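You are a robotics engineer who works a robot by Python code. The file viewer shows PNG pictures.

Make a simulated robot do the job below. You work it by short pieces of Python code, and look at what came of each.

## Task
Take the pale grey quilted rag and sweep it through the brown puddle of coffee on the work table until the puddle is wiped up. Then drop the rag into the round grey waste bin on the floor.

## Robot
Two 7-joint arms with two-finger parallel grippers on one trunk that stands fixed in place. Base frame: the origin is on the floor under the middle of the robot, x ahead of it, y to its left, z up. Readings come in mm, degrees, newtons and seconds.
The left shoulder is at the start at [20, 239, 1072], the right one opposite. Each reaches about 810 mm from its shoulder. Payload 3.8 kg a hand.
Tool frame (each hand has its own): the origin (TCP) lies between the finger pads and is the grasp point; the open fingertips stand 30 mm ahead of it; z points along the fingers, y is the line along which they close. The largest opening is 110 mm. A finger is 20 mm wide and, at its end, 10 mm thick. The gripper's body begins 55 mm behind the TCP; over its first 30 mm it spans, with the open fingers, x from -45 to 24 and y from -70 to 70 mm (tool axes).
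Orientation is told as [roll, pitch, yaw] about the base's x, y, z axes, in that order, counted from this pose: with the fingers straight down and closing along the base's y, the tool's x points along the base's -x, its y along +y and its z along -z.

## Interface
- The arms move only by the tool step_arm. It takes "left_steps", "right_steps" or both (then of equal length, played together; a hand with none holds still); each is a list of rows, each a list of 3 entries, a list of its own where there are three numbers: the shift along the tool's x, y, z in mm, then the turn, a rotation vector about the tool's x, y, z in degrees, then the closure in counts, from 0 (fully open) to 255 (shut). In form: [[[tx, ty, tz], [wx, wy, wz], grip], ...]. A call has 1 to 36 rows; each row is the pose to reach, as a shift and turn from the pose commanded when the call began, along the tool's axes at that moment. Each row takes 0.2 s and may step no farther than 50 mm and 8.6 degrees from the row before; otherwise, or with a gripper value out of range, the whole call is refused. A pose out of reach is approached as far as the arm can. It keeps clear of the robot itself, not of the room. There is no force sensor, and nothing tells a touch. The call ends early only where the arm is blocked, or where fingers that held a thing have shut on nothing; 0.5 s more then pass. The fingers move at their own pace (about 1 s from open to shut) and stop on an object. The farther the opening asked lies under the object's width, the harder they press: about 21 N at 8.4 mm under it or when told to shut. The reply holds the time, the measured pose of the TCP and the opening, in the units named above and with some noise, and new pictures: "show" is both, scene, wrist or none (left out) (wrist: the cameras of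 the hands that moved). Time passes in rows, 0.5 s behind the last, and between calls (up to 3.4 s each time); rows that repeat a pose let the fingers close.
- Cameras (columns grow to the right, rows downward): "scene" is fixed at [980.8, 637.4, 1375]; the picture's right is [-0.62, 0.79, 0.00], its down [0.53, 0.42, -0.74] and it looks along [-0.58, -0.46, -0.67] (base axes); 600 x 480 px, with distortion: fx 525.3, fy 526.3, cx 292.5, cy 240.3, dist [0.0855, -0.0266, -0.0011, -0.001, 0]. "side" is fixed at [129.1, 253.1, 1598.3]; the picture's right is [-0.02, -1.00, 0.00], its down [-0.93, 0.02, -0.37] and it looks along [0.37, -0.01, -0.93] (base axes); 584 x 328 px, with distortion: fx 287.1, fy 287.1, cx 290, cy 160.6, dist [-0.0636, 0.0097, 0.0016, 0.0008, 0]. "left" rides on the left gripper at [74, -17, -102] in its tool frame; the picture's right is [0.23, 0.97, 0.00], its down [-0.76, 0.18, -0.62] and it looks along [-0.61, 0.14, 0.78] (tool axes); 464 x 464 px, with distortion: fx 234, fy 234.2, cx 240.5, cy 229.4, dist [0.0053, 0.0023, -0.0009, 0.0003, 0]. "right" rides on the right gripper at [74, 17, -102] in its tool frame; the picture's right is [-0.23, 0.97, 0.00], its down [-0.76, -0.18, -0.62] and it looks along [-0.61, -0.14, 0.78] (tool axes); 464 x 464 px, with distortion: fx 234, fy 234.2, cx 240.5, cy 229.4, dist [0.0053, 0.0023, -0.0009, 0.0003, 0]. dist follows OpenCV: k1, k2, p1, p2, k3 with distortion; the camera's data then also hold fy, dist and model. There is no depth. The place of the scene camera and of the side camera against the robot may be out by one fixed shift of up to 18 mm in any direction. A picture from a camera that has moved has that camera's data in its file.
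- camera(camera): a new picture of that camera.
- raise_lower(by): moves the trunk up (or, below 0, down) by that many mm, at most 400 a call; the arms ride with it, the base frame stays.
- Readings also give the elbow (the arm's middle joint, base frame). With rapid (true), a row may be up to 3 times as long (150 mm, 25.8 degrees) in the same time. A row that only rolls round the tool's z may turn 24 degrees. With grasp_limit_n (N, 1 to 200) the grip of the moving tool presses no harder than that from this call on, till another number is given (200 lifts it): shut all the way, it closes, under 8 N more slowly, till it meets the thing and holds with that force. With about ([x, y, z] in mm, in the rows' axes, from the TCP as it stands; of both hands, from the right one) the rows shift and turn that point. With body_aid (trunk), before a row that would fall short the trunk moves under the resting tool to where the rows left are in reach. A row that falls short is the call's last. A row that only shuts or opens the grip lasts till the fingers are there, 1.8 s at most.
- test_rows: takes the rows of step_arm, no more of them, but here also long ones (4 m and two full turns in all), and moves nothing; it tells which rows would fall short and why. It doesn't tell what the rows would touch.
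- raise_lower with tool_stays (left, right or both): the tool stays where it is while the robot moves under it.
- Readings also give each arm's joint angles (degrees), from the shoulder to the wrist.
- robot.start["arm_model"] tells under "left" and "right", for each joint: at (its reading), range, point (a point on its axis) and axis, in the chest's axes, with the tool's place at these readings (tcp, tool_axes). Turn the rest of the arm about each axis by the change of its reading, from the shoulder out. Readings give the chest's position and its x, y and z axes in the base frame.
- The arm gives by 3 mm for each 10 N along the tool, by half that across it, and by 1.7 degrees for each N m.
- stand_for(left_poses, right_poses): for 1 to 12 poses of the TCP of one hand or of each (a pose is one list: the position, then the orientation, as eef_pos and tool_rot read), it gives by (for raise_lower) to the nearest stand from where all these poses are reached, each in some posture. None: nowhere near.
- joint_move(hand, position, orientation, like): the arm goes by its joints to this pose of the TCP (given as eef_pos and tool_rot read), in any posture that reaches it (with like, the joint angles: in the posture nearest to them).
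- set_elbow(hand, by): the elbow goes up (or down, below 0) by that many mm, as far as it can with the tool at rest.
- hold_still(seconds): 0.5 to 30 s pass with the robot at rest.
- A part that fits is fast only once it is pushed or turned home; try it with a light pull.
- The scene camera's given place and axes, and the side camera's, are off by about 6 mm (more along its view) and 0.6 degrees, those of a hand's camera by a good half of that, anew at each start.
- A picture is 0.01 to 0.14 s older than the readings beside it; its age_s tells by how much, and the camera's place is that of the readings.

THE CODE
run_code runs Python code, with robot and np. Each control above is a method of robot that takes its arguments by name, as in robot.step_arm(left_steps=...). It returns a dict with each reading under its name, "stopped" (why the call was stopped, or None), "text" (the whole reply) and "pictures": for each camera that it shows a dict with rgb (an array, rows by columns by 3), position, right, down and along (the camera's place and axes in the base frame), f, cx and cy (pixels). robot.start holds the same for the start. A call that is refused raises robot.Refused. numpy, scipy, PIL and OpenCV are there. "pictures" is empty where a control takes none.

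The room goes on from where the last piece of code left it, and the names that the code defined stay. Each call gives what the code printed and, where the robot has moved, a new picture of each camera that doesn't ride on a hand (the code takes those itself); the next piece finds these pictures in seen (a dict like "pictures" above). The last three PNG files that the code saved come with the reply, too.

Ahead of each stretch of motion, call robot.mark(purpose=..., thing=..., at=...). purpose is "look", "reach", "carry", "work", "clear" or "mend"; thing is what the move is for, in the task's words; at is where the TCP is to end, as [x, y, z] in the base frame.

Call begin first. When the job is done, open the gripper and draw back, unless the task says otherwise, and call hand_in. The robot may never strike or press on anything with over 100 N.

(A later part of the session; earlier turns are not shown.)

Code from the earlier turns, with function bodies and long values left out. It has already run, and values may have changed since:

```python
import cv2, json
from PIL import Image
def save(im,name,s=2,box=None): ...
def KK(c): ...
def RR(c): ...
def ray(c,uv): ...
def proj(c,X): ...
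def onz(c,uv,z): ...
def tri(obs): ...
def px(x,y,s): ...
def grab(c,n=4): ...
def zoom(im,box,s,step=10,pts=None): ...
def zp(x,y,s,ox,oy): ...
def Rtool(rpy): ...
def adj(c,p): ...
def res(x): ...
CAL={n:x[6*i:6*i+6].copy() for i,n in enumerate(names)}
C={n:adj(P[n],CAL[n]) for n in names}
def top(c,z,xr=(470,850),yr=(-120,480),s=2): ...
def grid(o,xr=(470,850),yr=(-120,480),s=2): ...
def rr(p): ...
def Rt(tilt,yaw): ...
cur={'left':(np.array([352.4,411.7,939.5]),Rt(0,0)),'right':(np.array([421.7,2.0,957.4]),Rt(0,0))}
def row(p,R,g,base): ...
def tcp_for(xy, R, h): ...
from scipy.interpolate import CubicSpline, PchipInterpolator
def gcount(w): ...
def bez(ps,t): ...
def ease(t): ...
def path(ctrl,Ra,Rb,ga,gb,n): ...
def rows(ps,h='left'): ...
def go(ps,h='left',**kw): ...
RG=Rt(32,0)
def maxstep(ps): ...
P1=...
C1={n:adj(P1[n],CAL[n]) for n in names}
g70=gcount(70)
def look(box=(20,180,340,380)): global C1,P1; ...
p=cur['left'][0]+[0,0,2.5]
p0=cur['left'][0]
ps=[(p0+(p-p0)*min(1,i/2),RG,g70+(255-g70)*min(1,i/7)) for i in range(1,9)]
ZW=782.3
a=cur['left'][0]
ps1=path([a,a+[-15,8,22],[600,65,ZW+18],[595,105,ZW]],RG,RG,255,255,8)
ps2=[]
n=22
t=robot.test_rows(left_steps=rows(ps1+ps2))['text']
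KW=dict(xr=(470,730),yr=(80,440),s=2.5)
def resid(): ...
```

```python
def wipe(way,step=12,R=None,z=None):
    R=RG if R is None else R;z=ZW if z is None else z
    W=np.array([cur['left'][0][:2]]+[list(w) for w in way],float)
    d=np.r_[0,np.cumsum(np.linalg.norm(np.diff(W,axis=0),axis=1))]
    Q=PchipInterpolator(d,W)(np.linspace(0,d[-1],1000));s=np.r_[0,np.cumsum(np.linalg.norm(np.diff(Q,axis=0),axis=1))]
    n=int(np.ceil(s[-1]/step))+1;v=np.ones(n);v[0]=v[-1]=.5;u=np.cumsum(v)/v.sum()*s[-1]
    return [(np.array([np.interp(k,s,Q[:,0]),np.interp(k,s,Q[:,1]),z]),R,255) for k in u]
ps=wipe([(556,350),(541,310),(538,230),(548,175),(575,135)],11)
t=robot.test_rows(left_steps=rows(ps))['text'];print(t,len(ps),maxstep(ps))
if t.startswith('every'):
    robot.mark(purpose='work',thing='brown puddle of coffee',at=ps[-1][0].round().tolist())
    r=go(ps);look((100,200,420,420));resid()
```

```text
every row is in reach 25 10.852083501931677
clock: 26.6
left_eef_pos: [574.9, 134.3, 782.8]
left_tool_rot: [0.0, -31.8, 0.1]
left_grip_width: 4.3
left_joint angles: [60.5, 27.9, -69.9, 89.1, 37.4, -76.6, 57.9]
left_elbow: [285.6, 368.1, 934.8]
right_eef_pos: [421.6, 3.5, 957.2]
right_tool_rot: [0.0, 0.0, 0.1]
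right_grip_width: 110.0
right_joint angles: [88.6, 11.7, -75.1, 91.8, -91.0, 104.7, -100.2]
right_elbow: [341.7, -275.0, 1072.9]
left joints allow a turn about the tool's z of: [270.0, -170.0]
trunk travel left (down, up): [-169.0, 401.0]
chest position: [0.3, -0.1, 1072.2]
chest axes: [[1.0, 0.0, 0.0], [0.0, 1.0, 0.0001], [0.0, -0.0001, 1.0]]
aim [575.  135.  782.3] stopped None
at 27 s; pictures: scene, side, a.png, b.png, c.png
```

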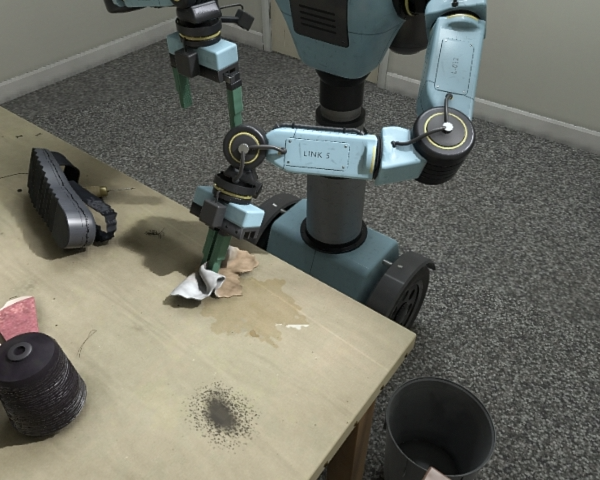

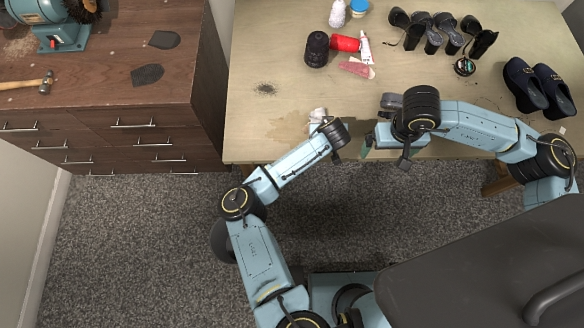

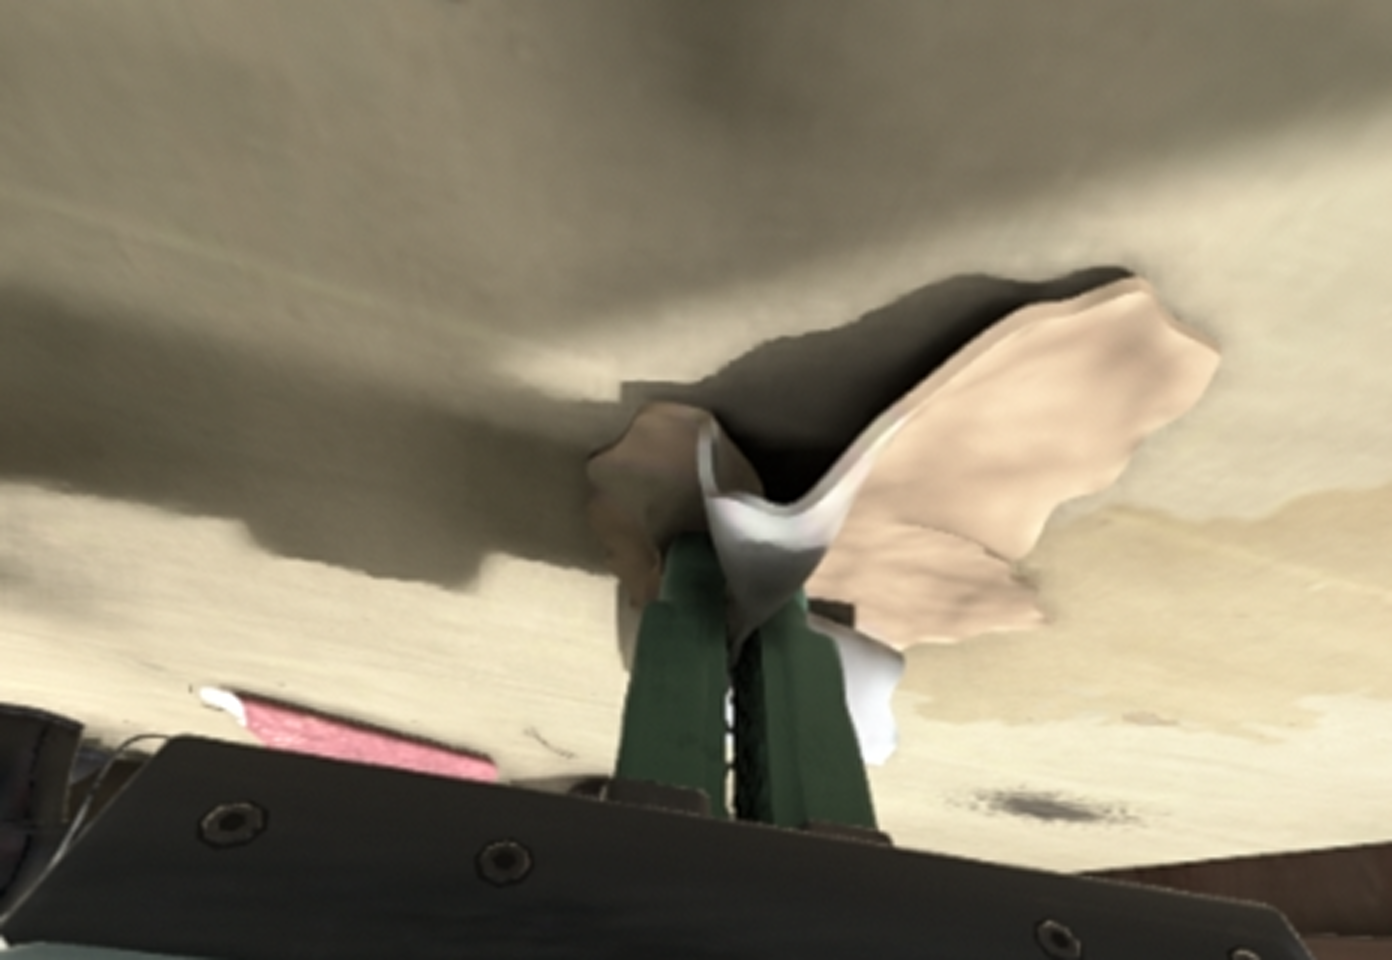

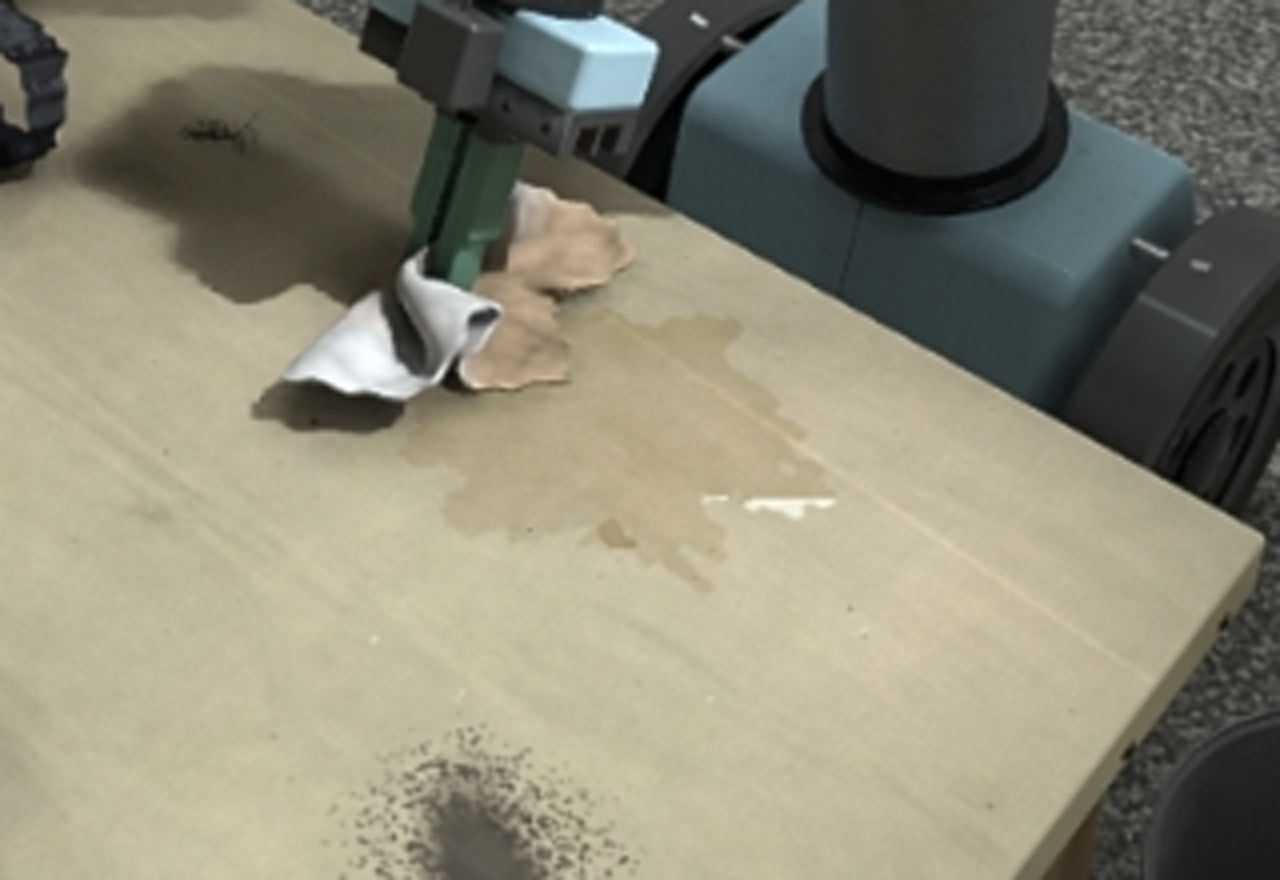

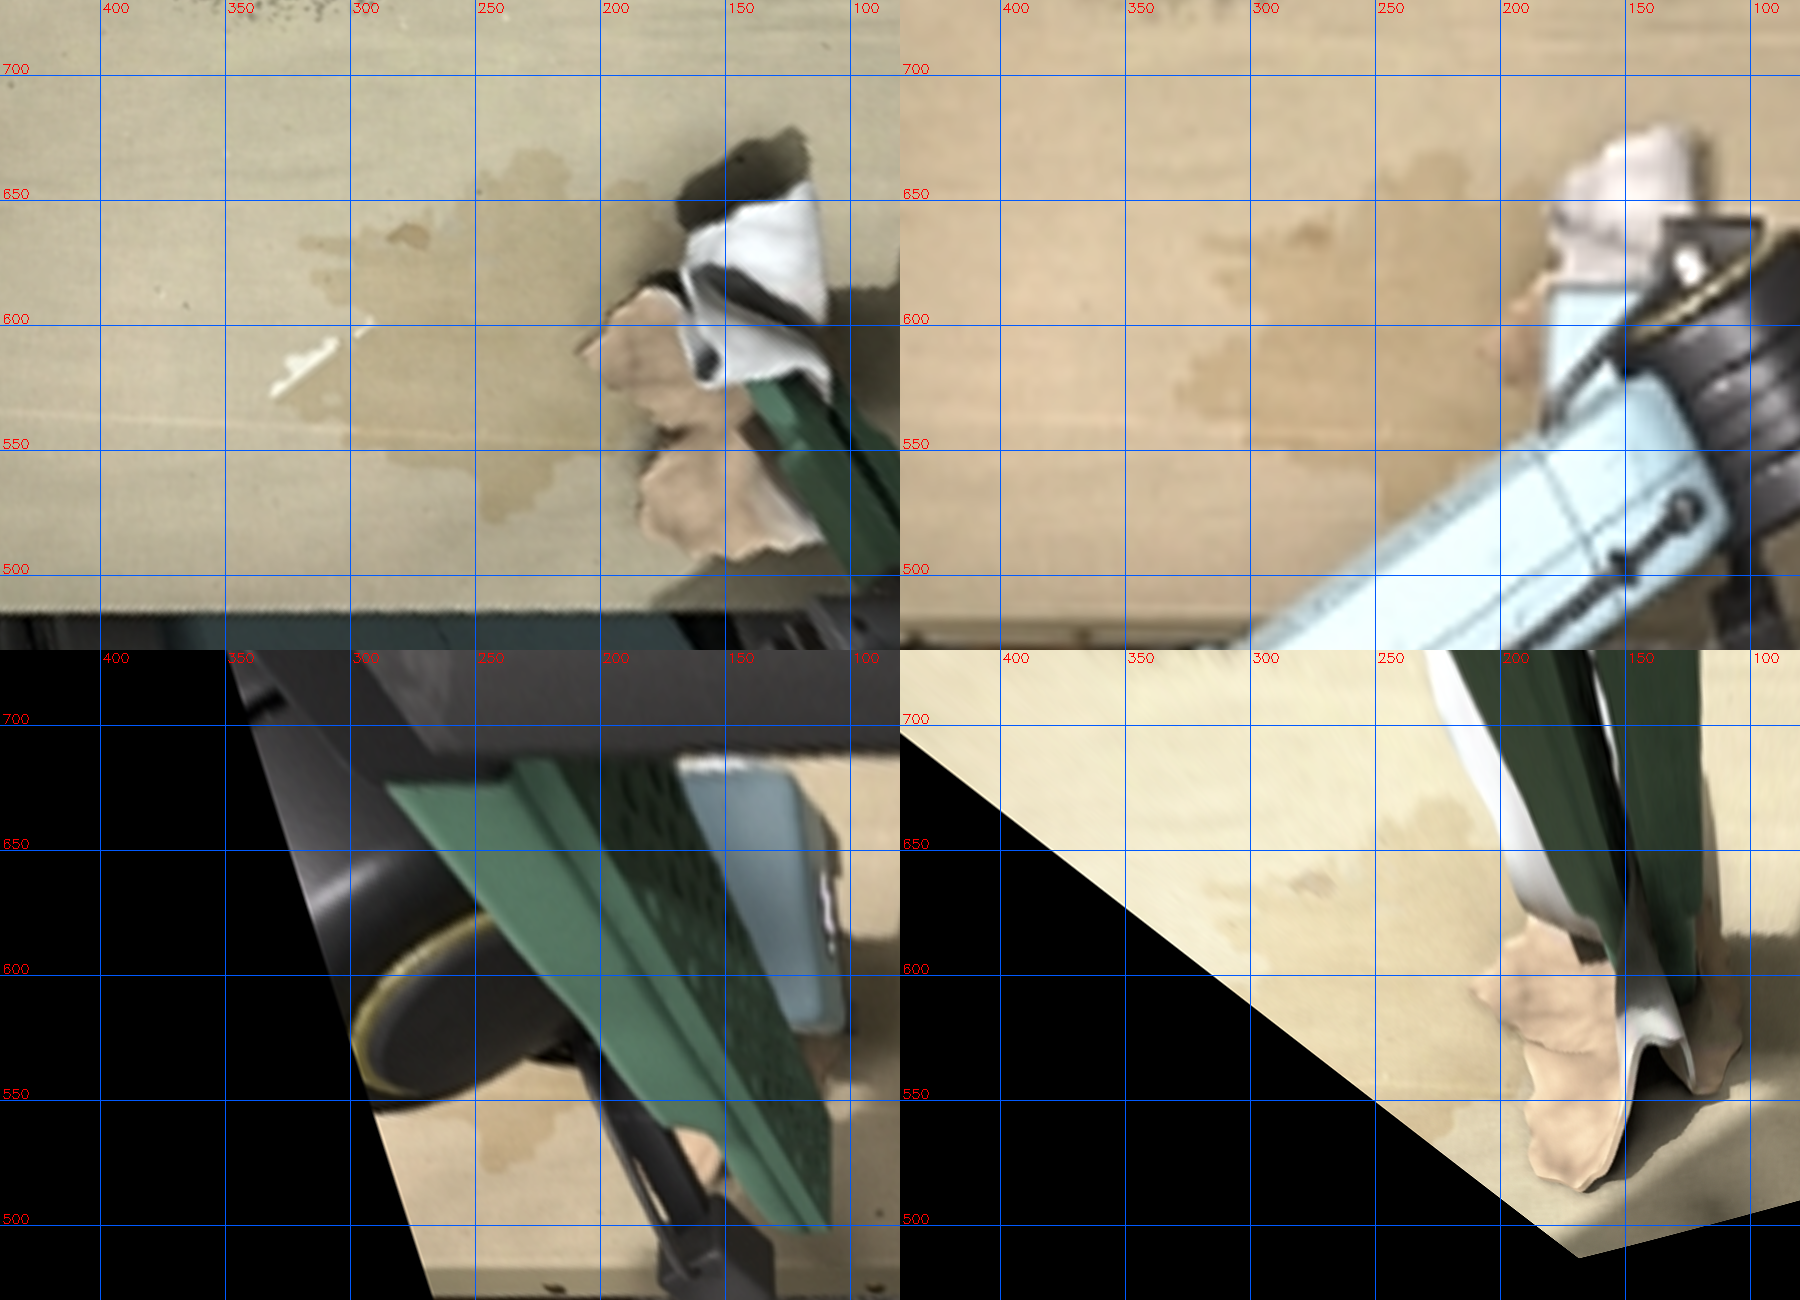

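```python
P2=dict(P1);C2=dict(C1)
ps=wipe([(605,128),(630,155),(636,220),(630,280),(620,365)],11,z=780.5)
t=robot.test_rows(left_steps=rows(ps))['text'];print(t,len(ps),maxstep(ps))
if t.startswith('every'):
    robot.mark(purpose='work',thing='brown puddle of coffee',at=ps[-1][0].round().tolist())
    r=go(ps);look((100,200,420,420));resid()
```

```text
every row is in reach 27 10.816397348151405
clock: 32.5
left_eef_pos: [620.5, 362.8, 782.4]
left_tool_rot: [-0.4, -32.3, 0.2]
left_grip_width: 4.3
left_joint angles: [60.3, 46.7, -63.7, 74.1, 56.0, -58.7, 27.4]
left_elbow: [231.4, 456.2, 960.9]
right_eef_pos: [421.4, 3.3, 957.3]
right_tool_rot: [0.0, 0.0, 0.1]
right_grip_width: 110.0
right_joint angles: [88.7, 11.7, -75.0, 91.7, -90.8, 104.8, -100.2]
right_elbow: [340.6, -277.9, 1072.9]
left joints allow a turn about the tool's z of: [210.0, -230.0]
trunk travel left (down, up): [-169.0, 401.0]
chest position: [-1.1, 0.1, 1071.3]
chest axes: [[1.0, 0.0, 0.0003], [0.0, 1.0, 0.0002], [-0.0003, -0.0002, 1.0]]
aim [620.  365.  780.5] stopped None
at 32 s; pictures: scene, side, a.png, b.png, c.png
```

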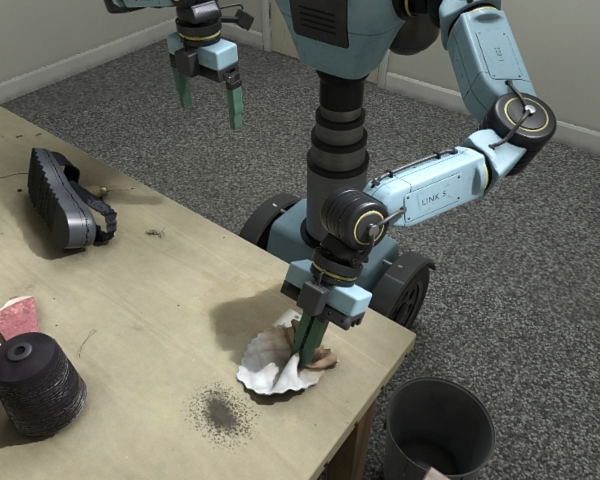

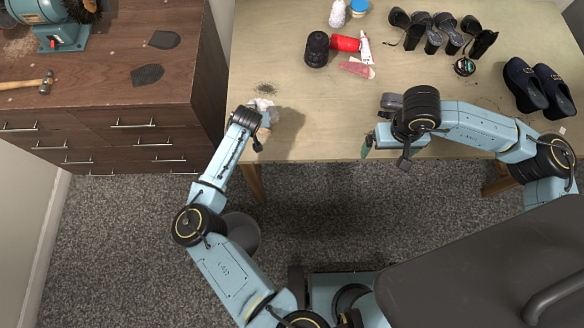

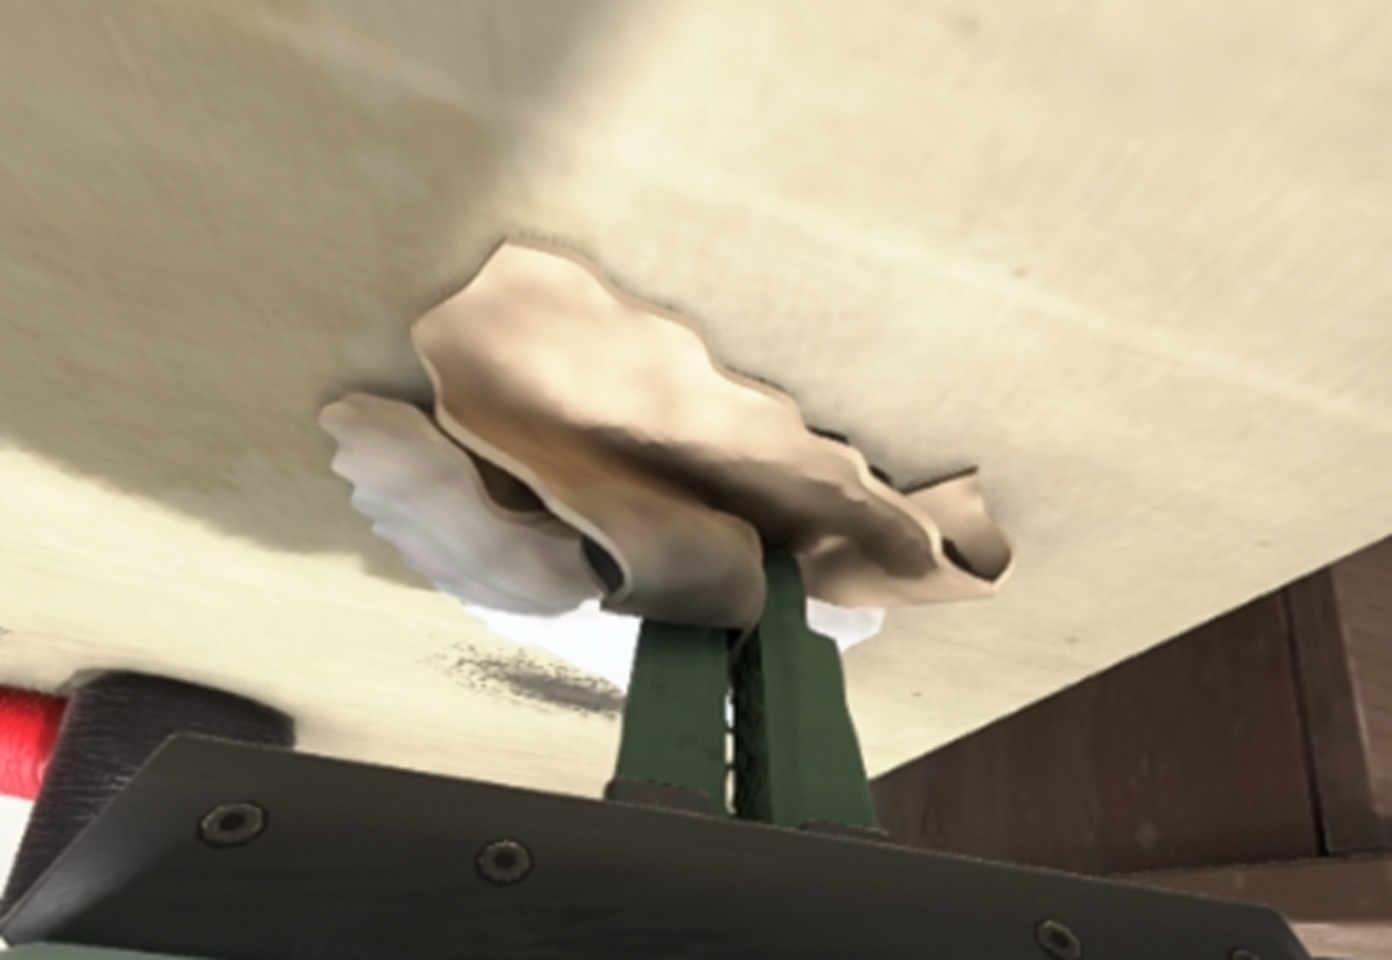

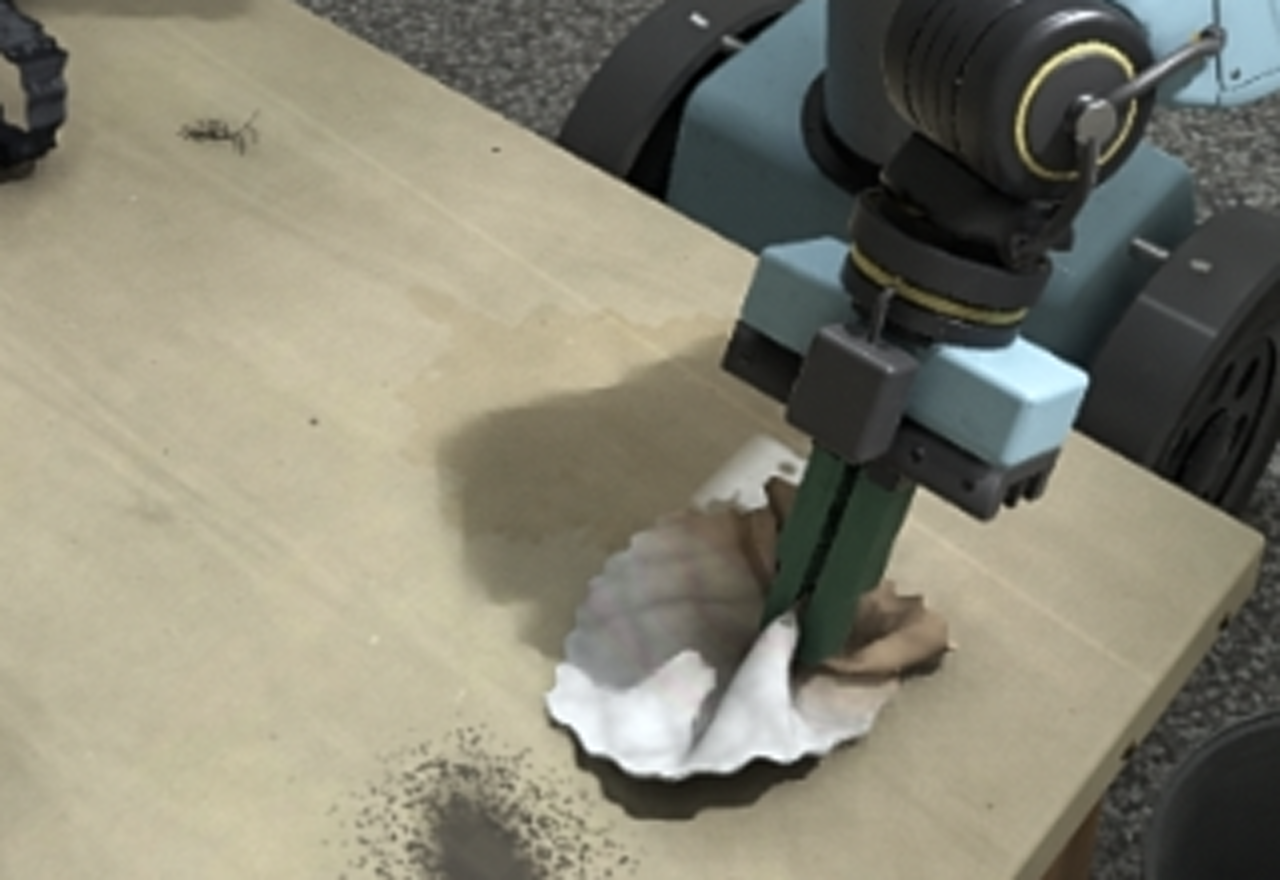

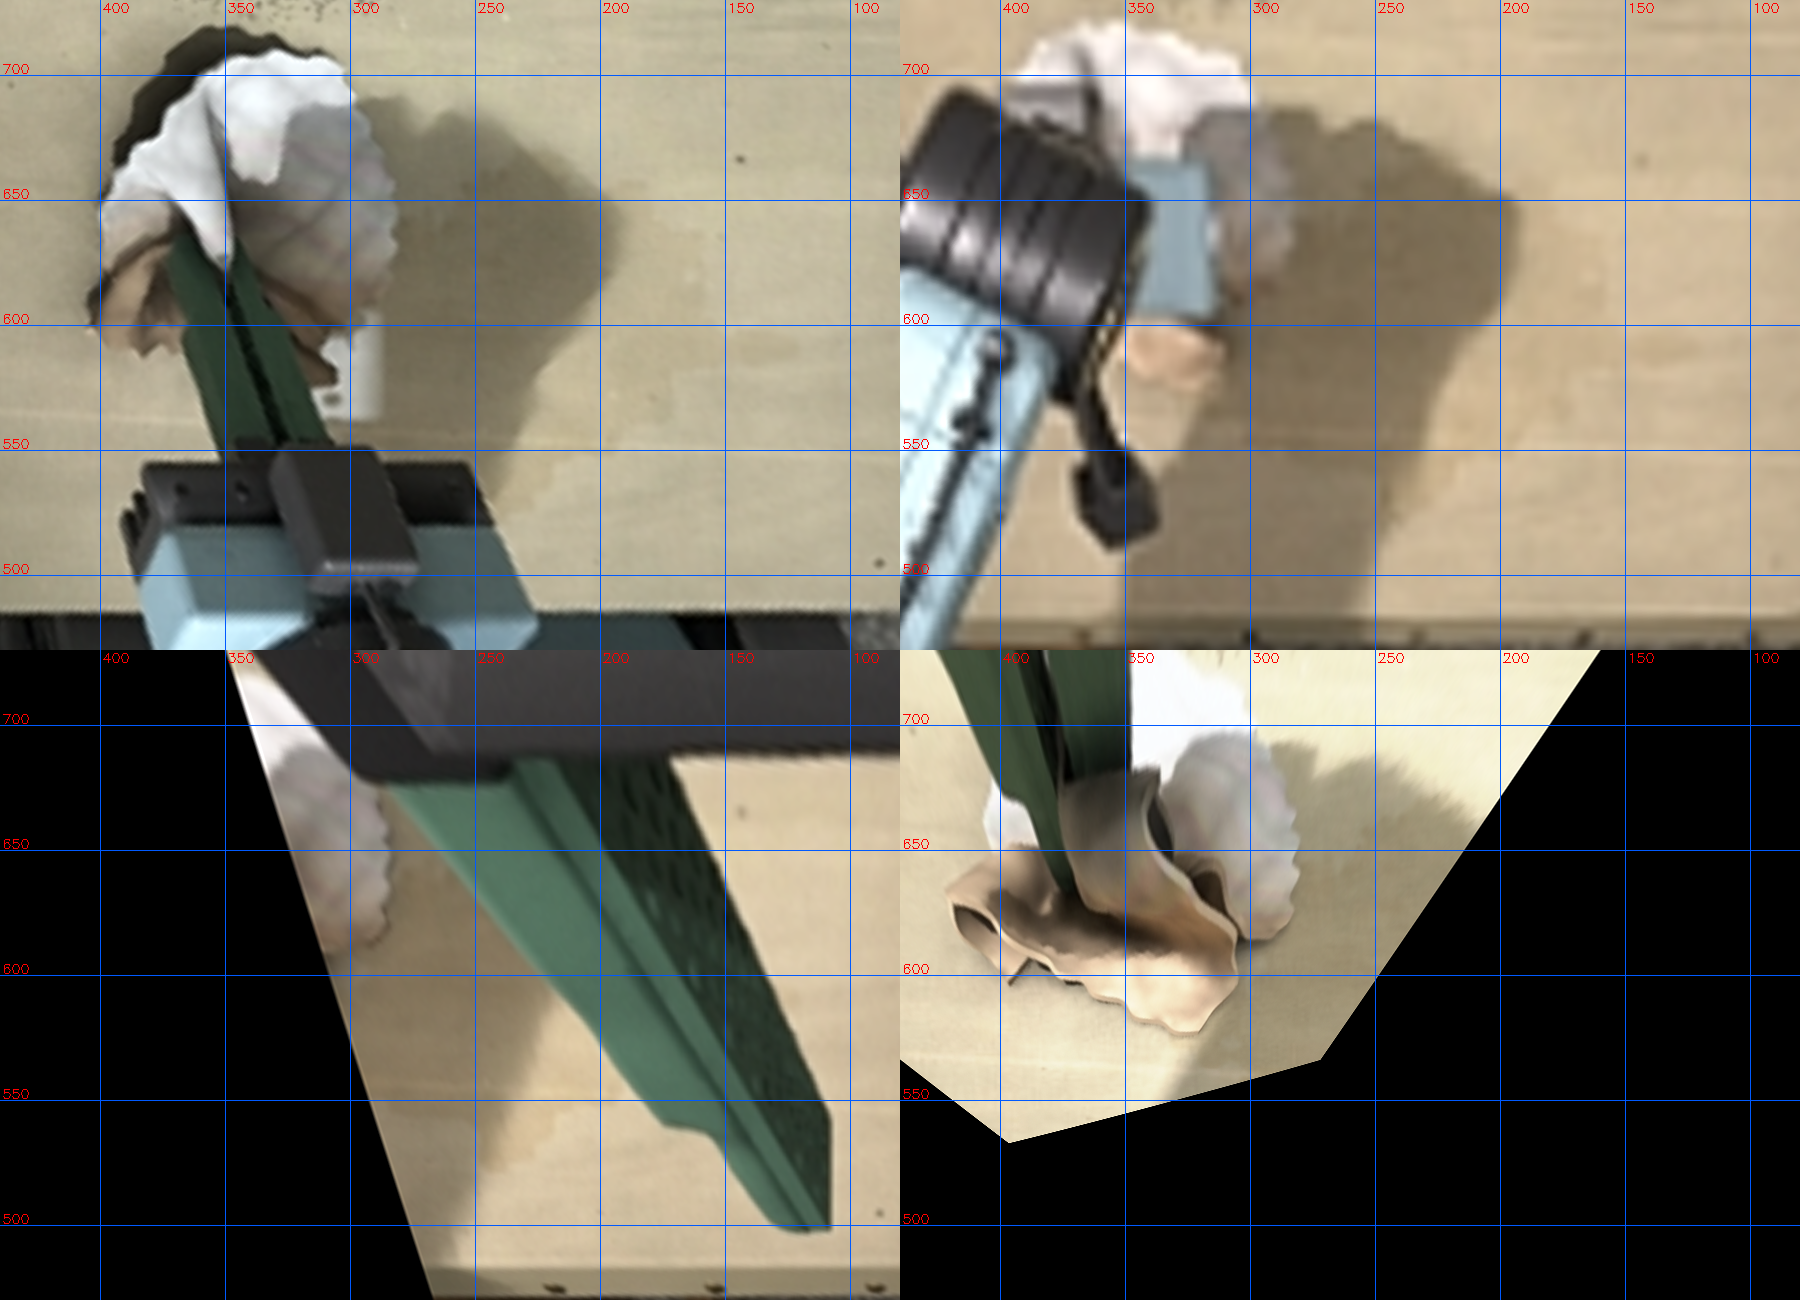

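```python
a=cur['left'][0];M=np.array([470,440,915.]);RM=Rt(15,0)
ps=path([a,a+[-5,0,100],[560,395,920],M],RG,RM,255,255,13)
for zb in [380,400,420,450,480]:
    for tl in [0,10]:
        B=np.array([300,503,zb]);ps2=path([M,[300,510,915],[290,505,800],B],RM,Rt(tl,0),255,255,23)
        print(zb,tl,robot.test_rows(left_steps=rows(ps+ps2))['text'][:220])
t=robot.test_rows(left_steps=rows(ps))['text'];print(t,maxstep(ps))
if t.startswith('every'):
    robot.mark(purpose='carry',thing='pale grey quilted rag',at=[300,503,420])
    r=go(ps);look((130,130,520,440));resid()
```

```text
380 0 left hand would fall short: row 35, 36 (row 35: the arm is stretched; short by 5.0 mm and 0.0 degrees; the last pose is in reach with the trunk moved by -100.0 mm; with body_aid the robot looks for a place from which the
380 10 every row is in reach
400 0 every row is in reach
400 10 every row is in reach
420 0 every row is in reach
420 10 every row is in reach
450 0 every row is in reach
450 10 every row is in reach
480 0 every row is in reach
480 10 every row is in reach
every row is in reach 25.389379010986616
clock: 35.5
left_eef_pos: [470.1, 440.0, 915.3]
left_tool_rot: [0.1, -14.9, 0.3]
left_grip_width: 4.3
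left_joint angles: [67.7, 71.0, -57.4, 98.6, 78.2, -88.7, 24.5]
left_elbow: [146.0, 536.1, 1040.5]
right_eef_pos: [421.7, 3.5, 957.2]
right_tool_rot: [0.0, 0.0, 0.1]
right_grip_width: 110.0
right_joint angles: [88.6, 11.7, -75.0, 91.8, -90.9, 104.7, -100.2]
right_elbow: [340.6, -277.9, 1072.9]
left joints allow a turn about the tool's z of: [190.0, -150.0]
trunk travel left (down, up): [-169.0, 401.0]
chest position: [0.0, 0.0, 1071.9]
chest axes: [[1.0, 0.0, 0.0], [0.0, 1.0, 0.0], [0.0, 0.0, 1.0]]
aim [470. 440. 915.] stopped None
at 36 s; pictures: scene, side, a.png, b.png, c.png
```

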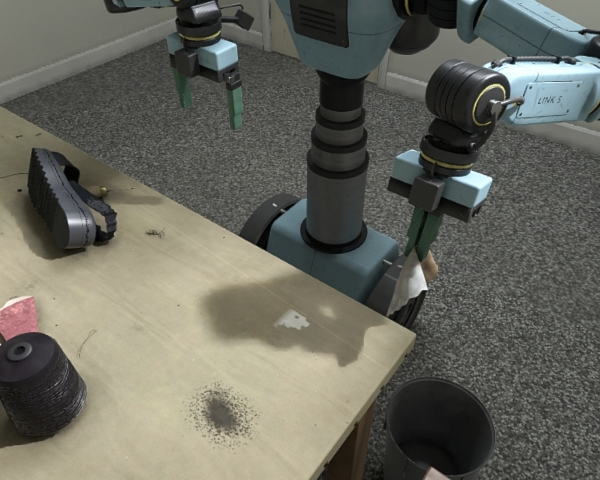

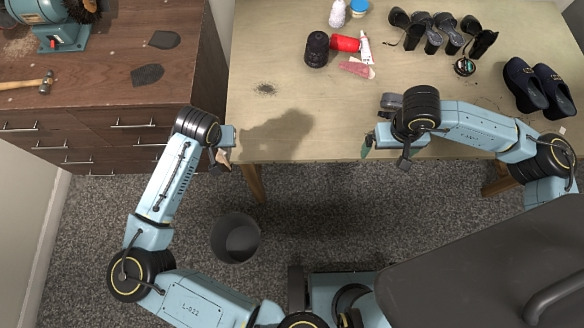

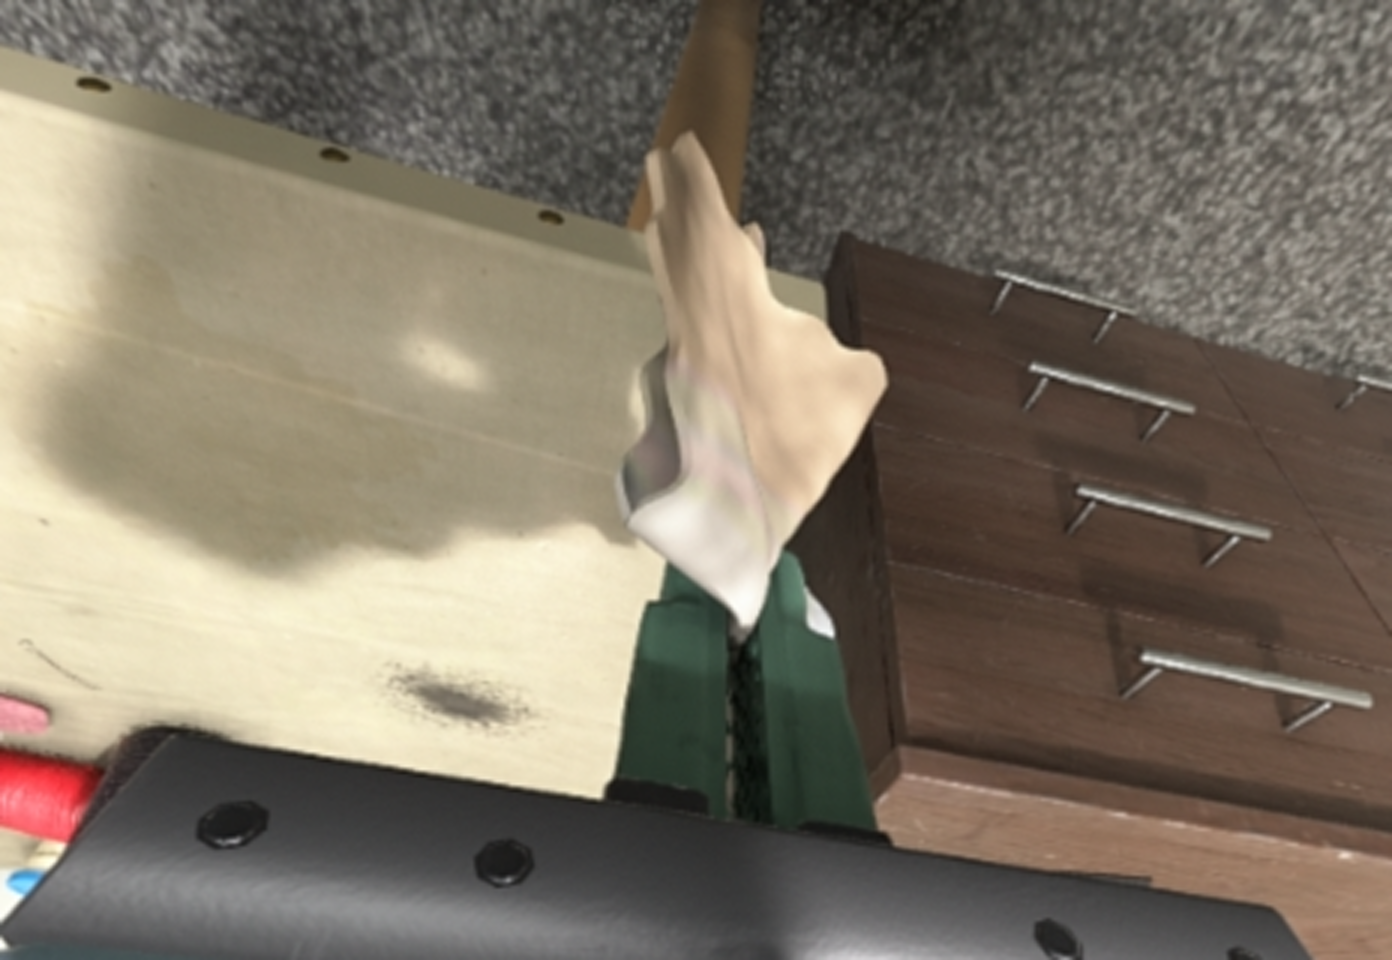

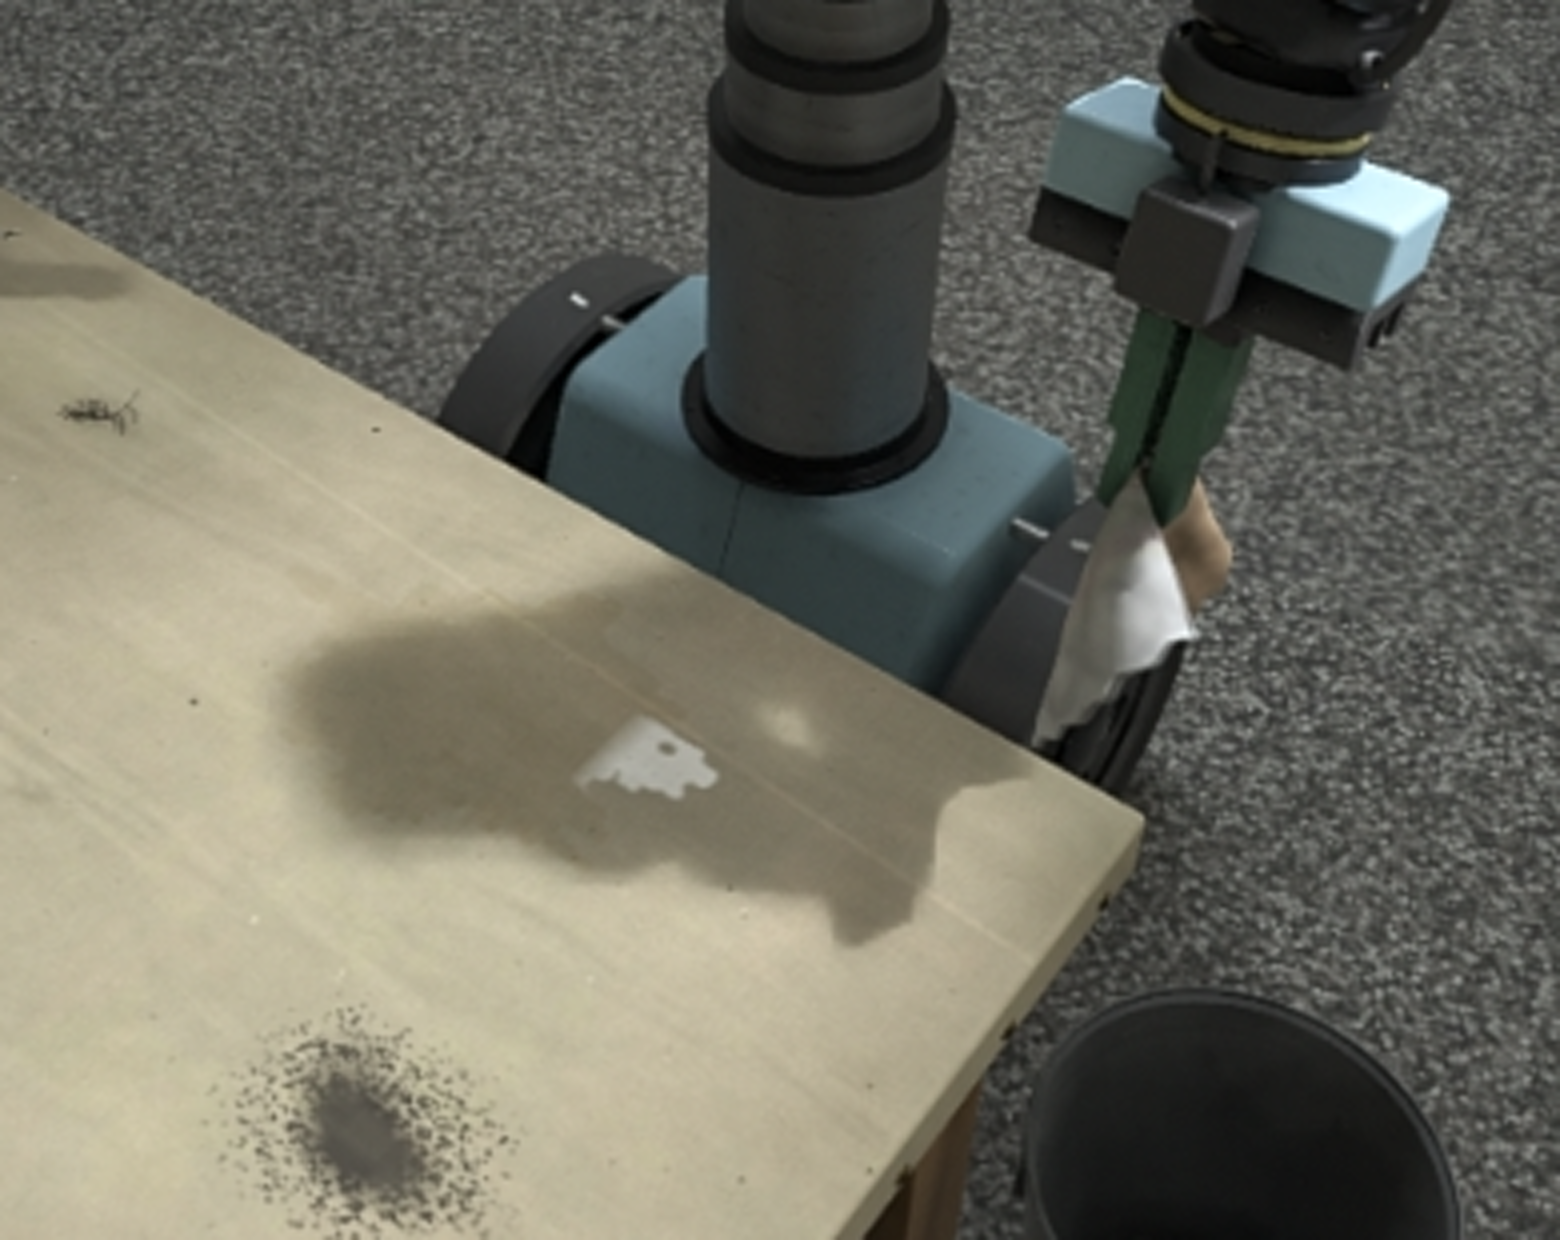

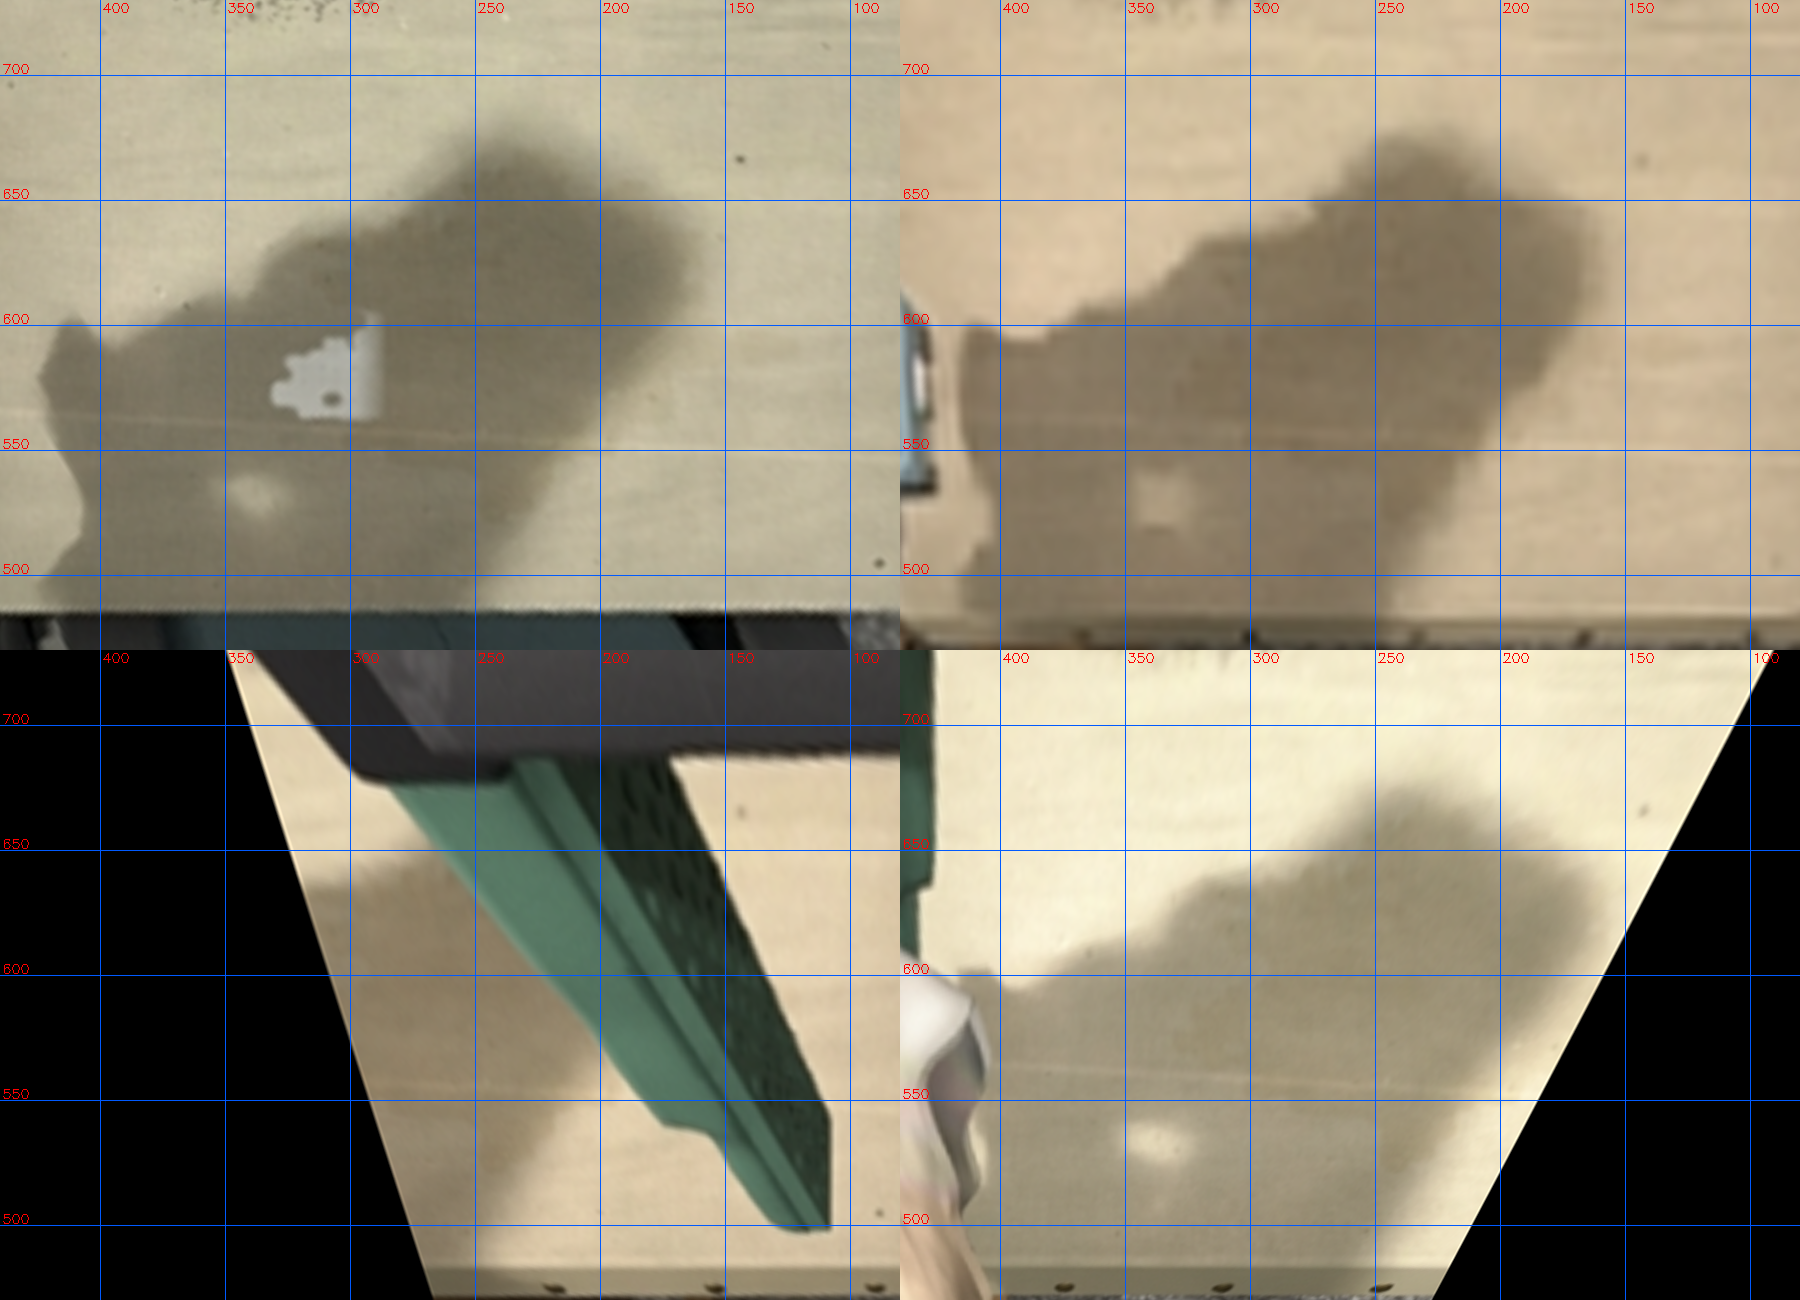

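```python
def tint(c):
    A=top(c,748.5,**KW).astype(float)+1;A=cv2.GaussianBlur(A,(0,0),2)
    t=np.log(A[...,0]/A[...,2]);return t-np.median(t[20:100,600:880])
Q={n:adj(grab(n,5),CAL[n]) for n in ['scene','side','left']}
ts=[tint(c) for c in [C2['scene'],Q['scene'],Q['side'],Q['left']]]
print([round(float(np.median(t[250:400,450:600])),3) for t in [tint(C['scene'])]+ts])
im=[cv2.applyColorMap(np.clip((t+.1)/.6*255,0,255).astype(np.uint8),cv2.COLORMAP_VIRIDIS)[...,::-1] for t in ts]
Image.fromarray(np.vstack([np.hstack(im[:2]),np.hstack(im[2:])])).save('a.png')
print('rag low',tri([(C1['scene'],zp(1038,748,4,130,130)),(C1['left'],px(752,225,3))]))
```

```text
[1.039, 0.089, 0.07, 0.073, 0.101]
rag low (array([469.6, 426.5, 736.5]), [10.1, 10.1])
at 36 s; pictures: a.png
```

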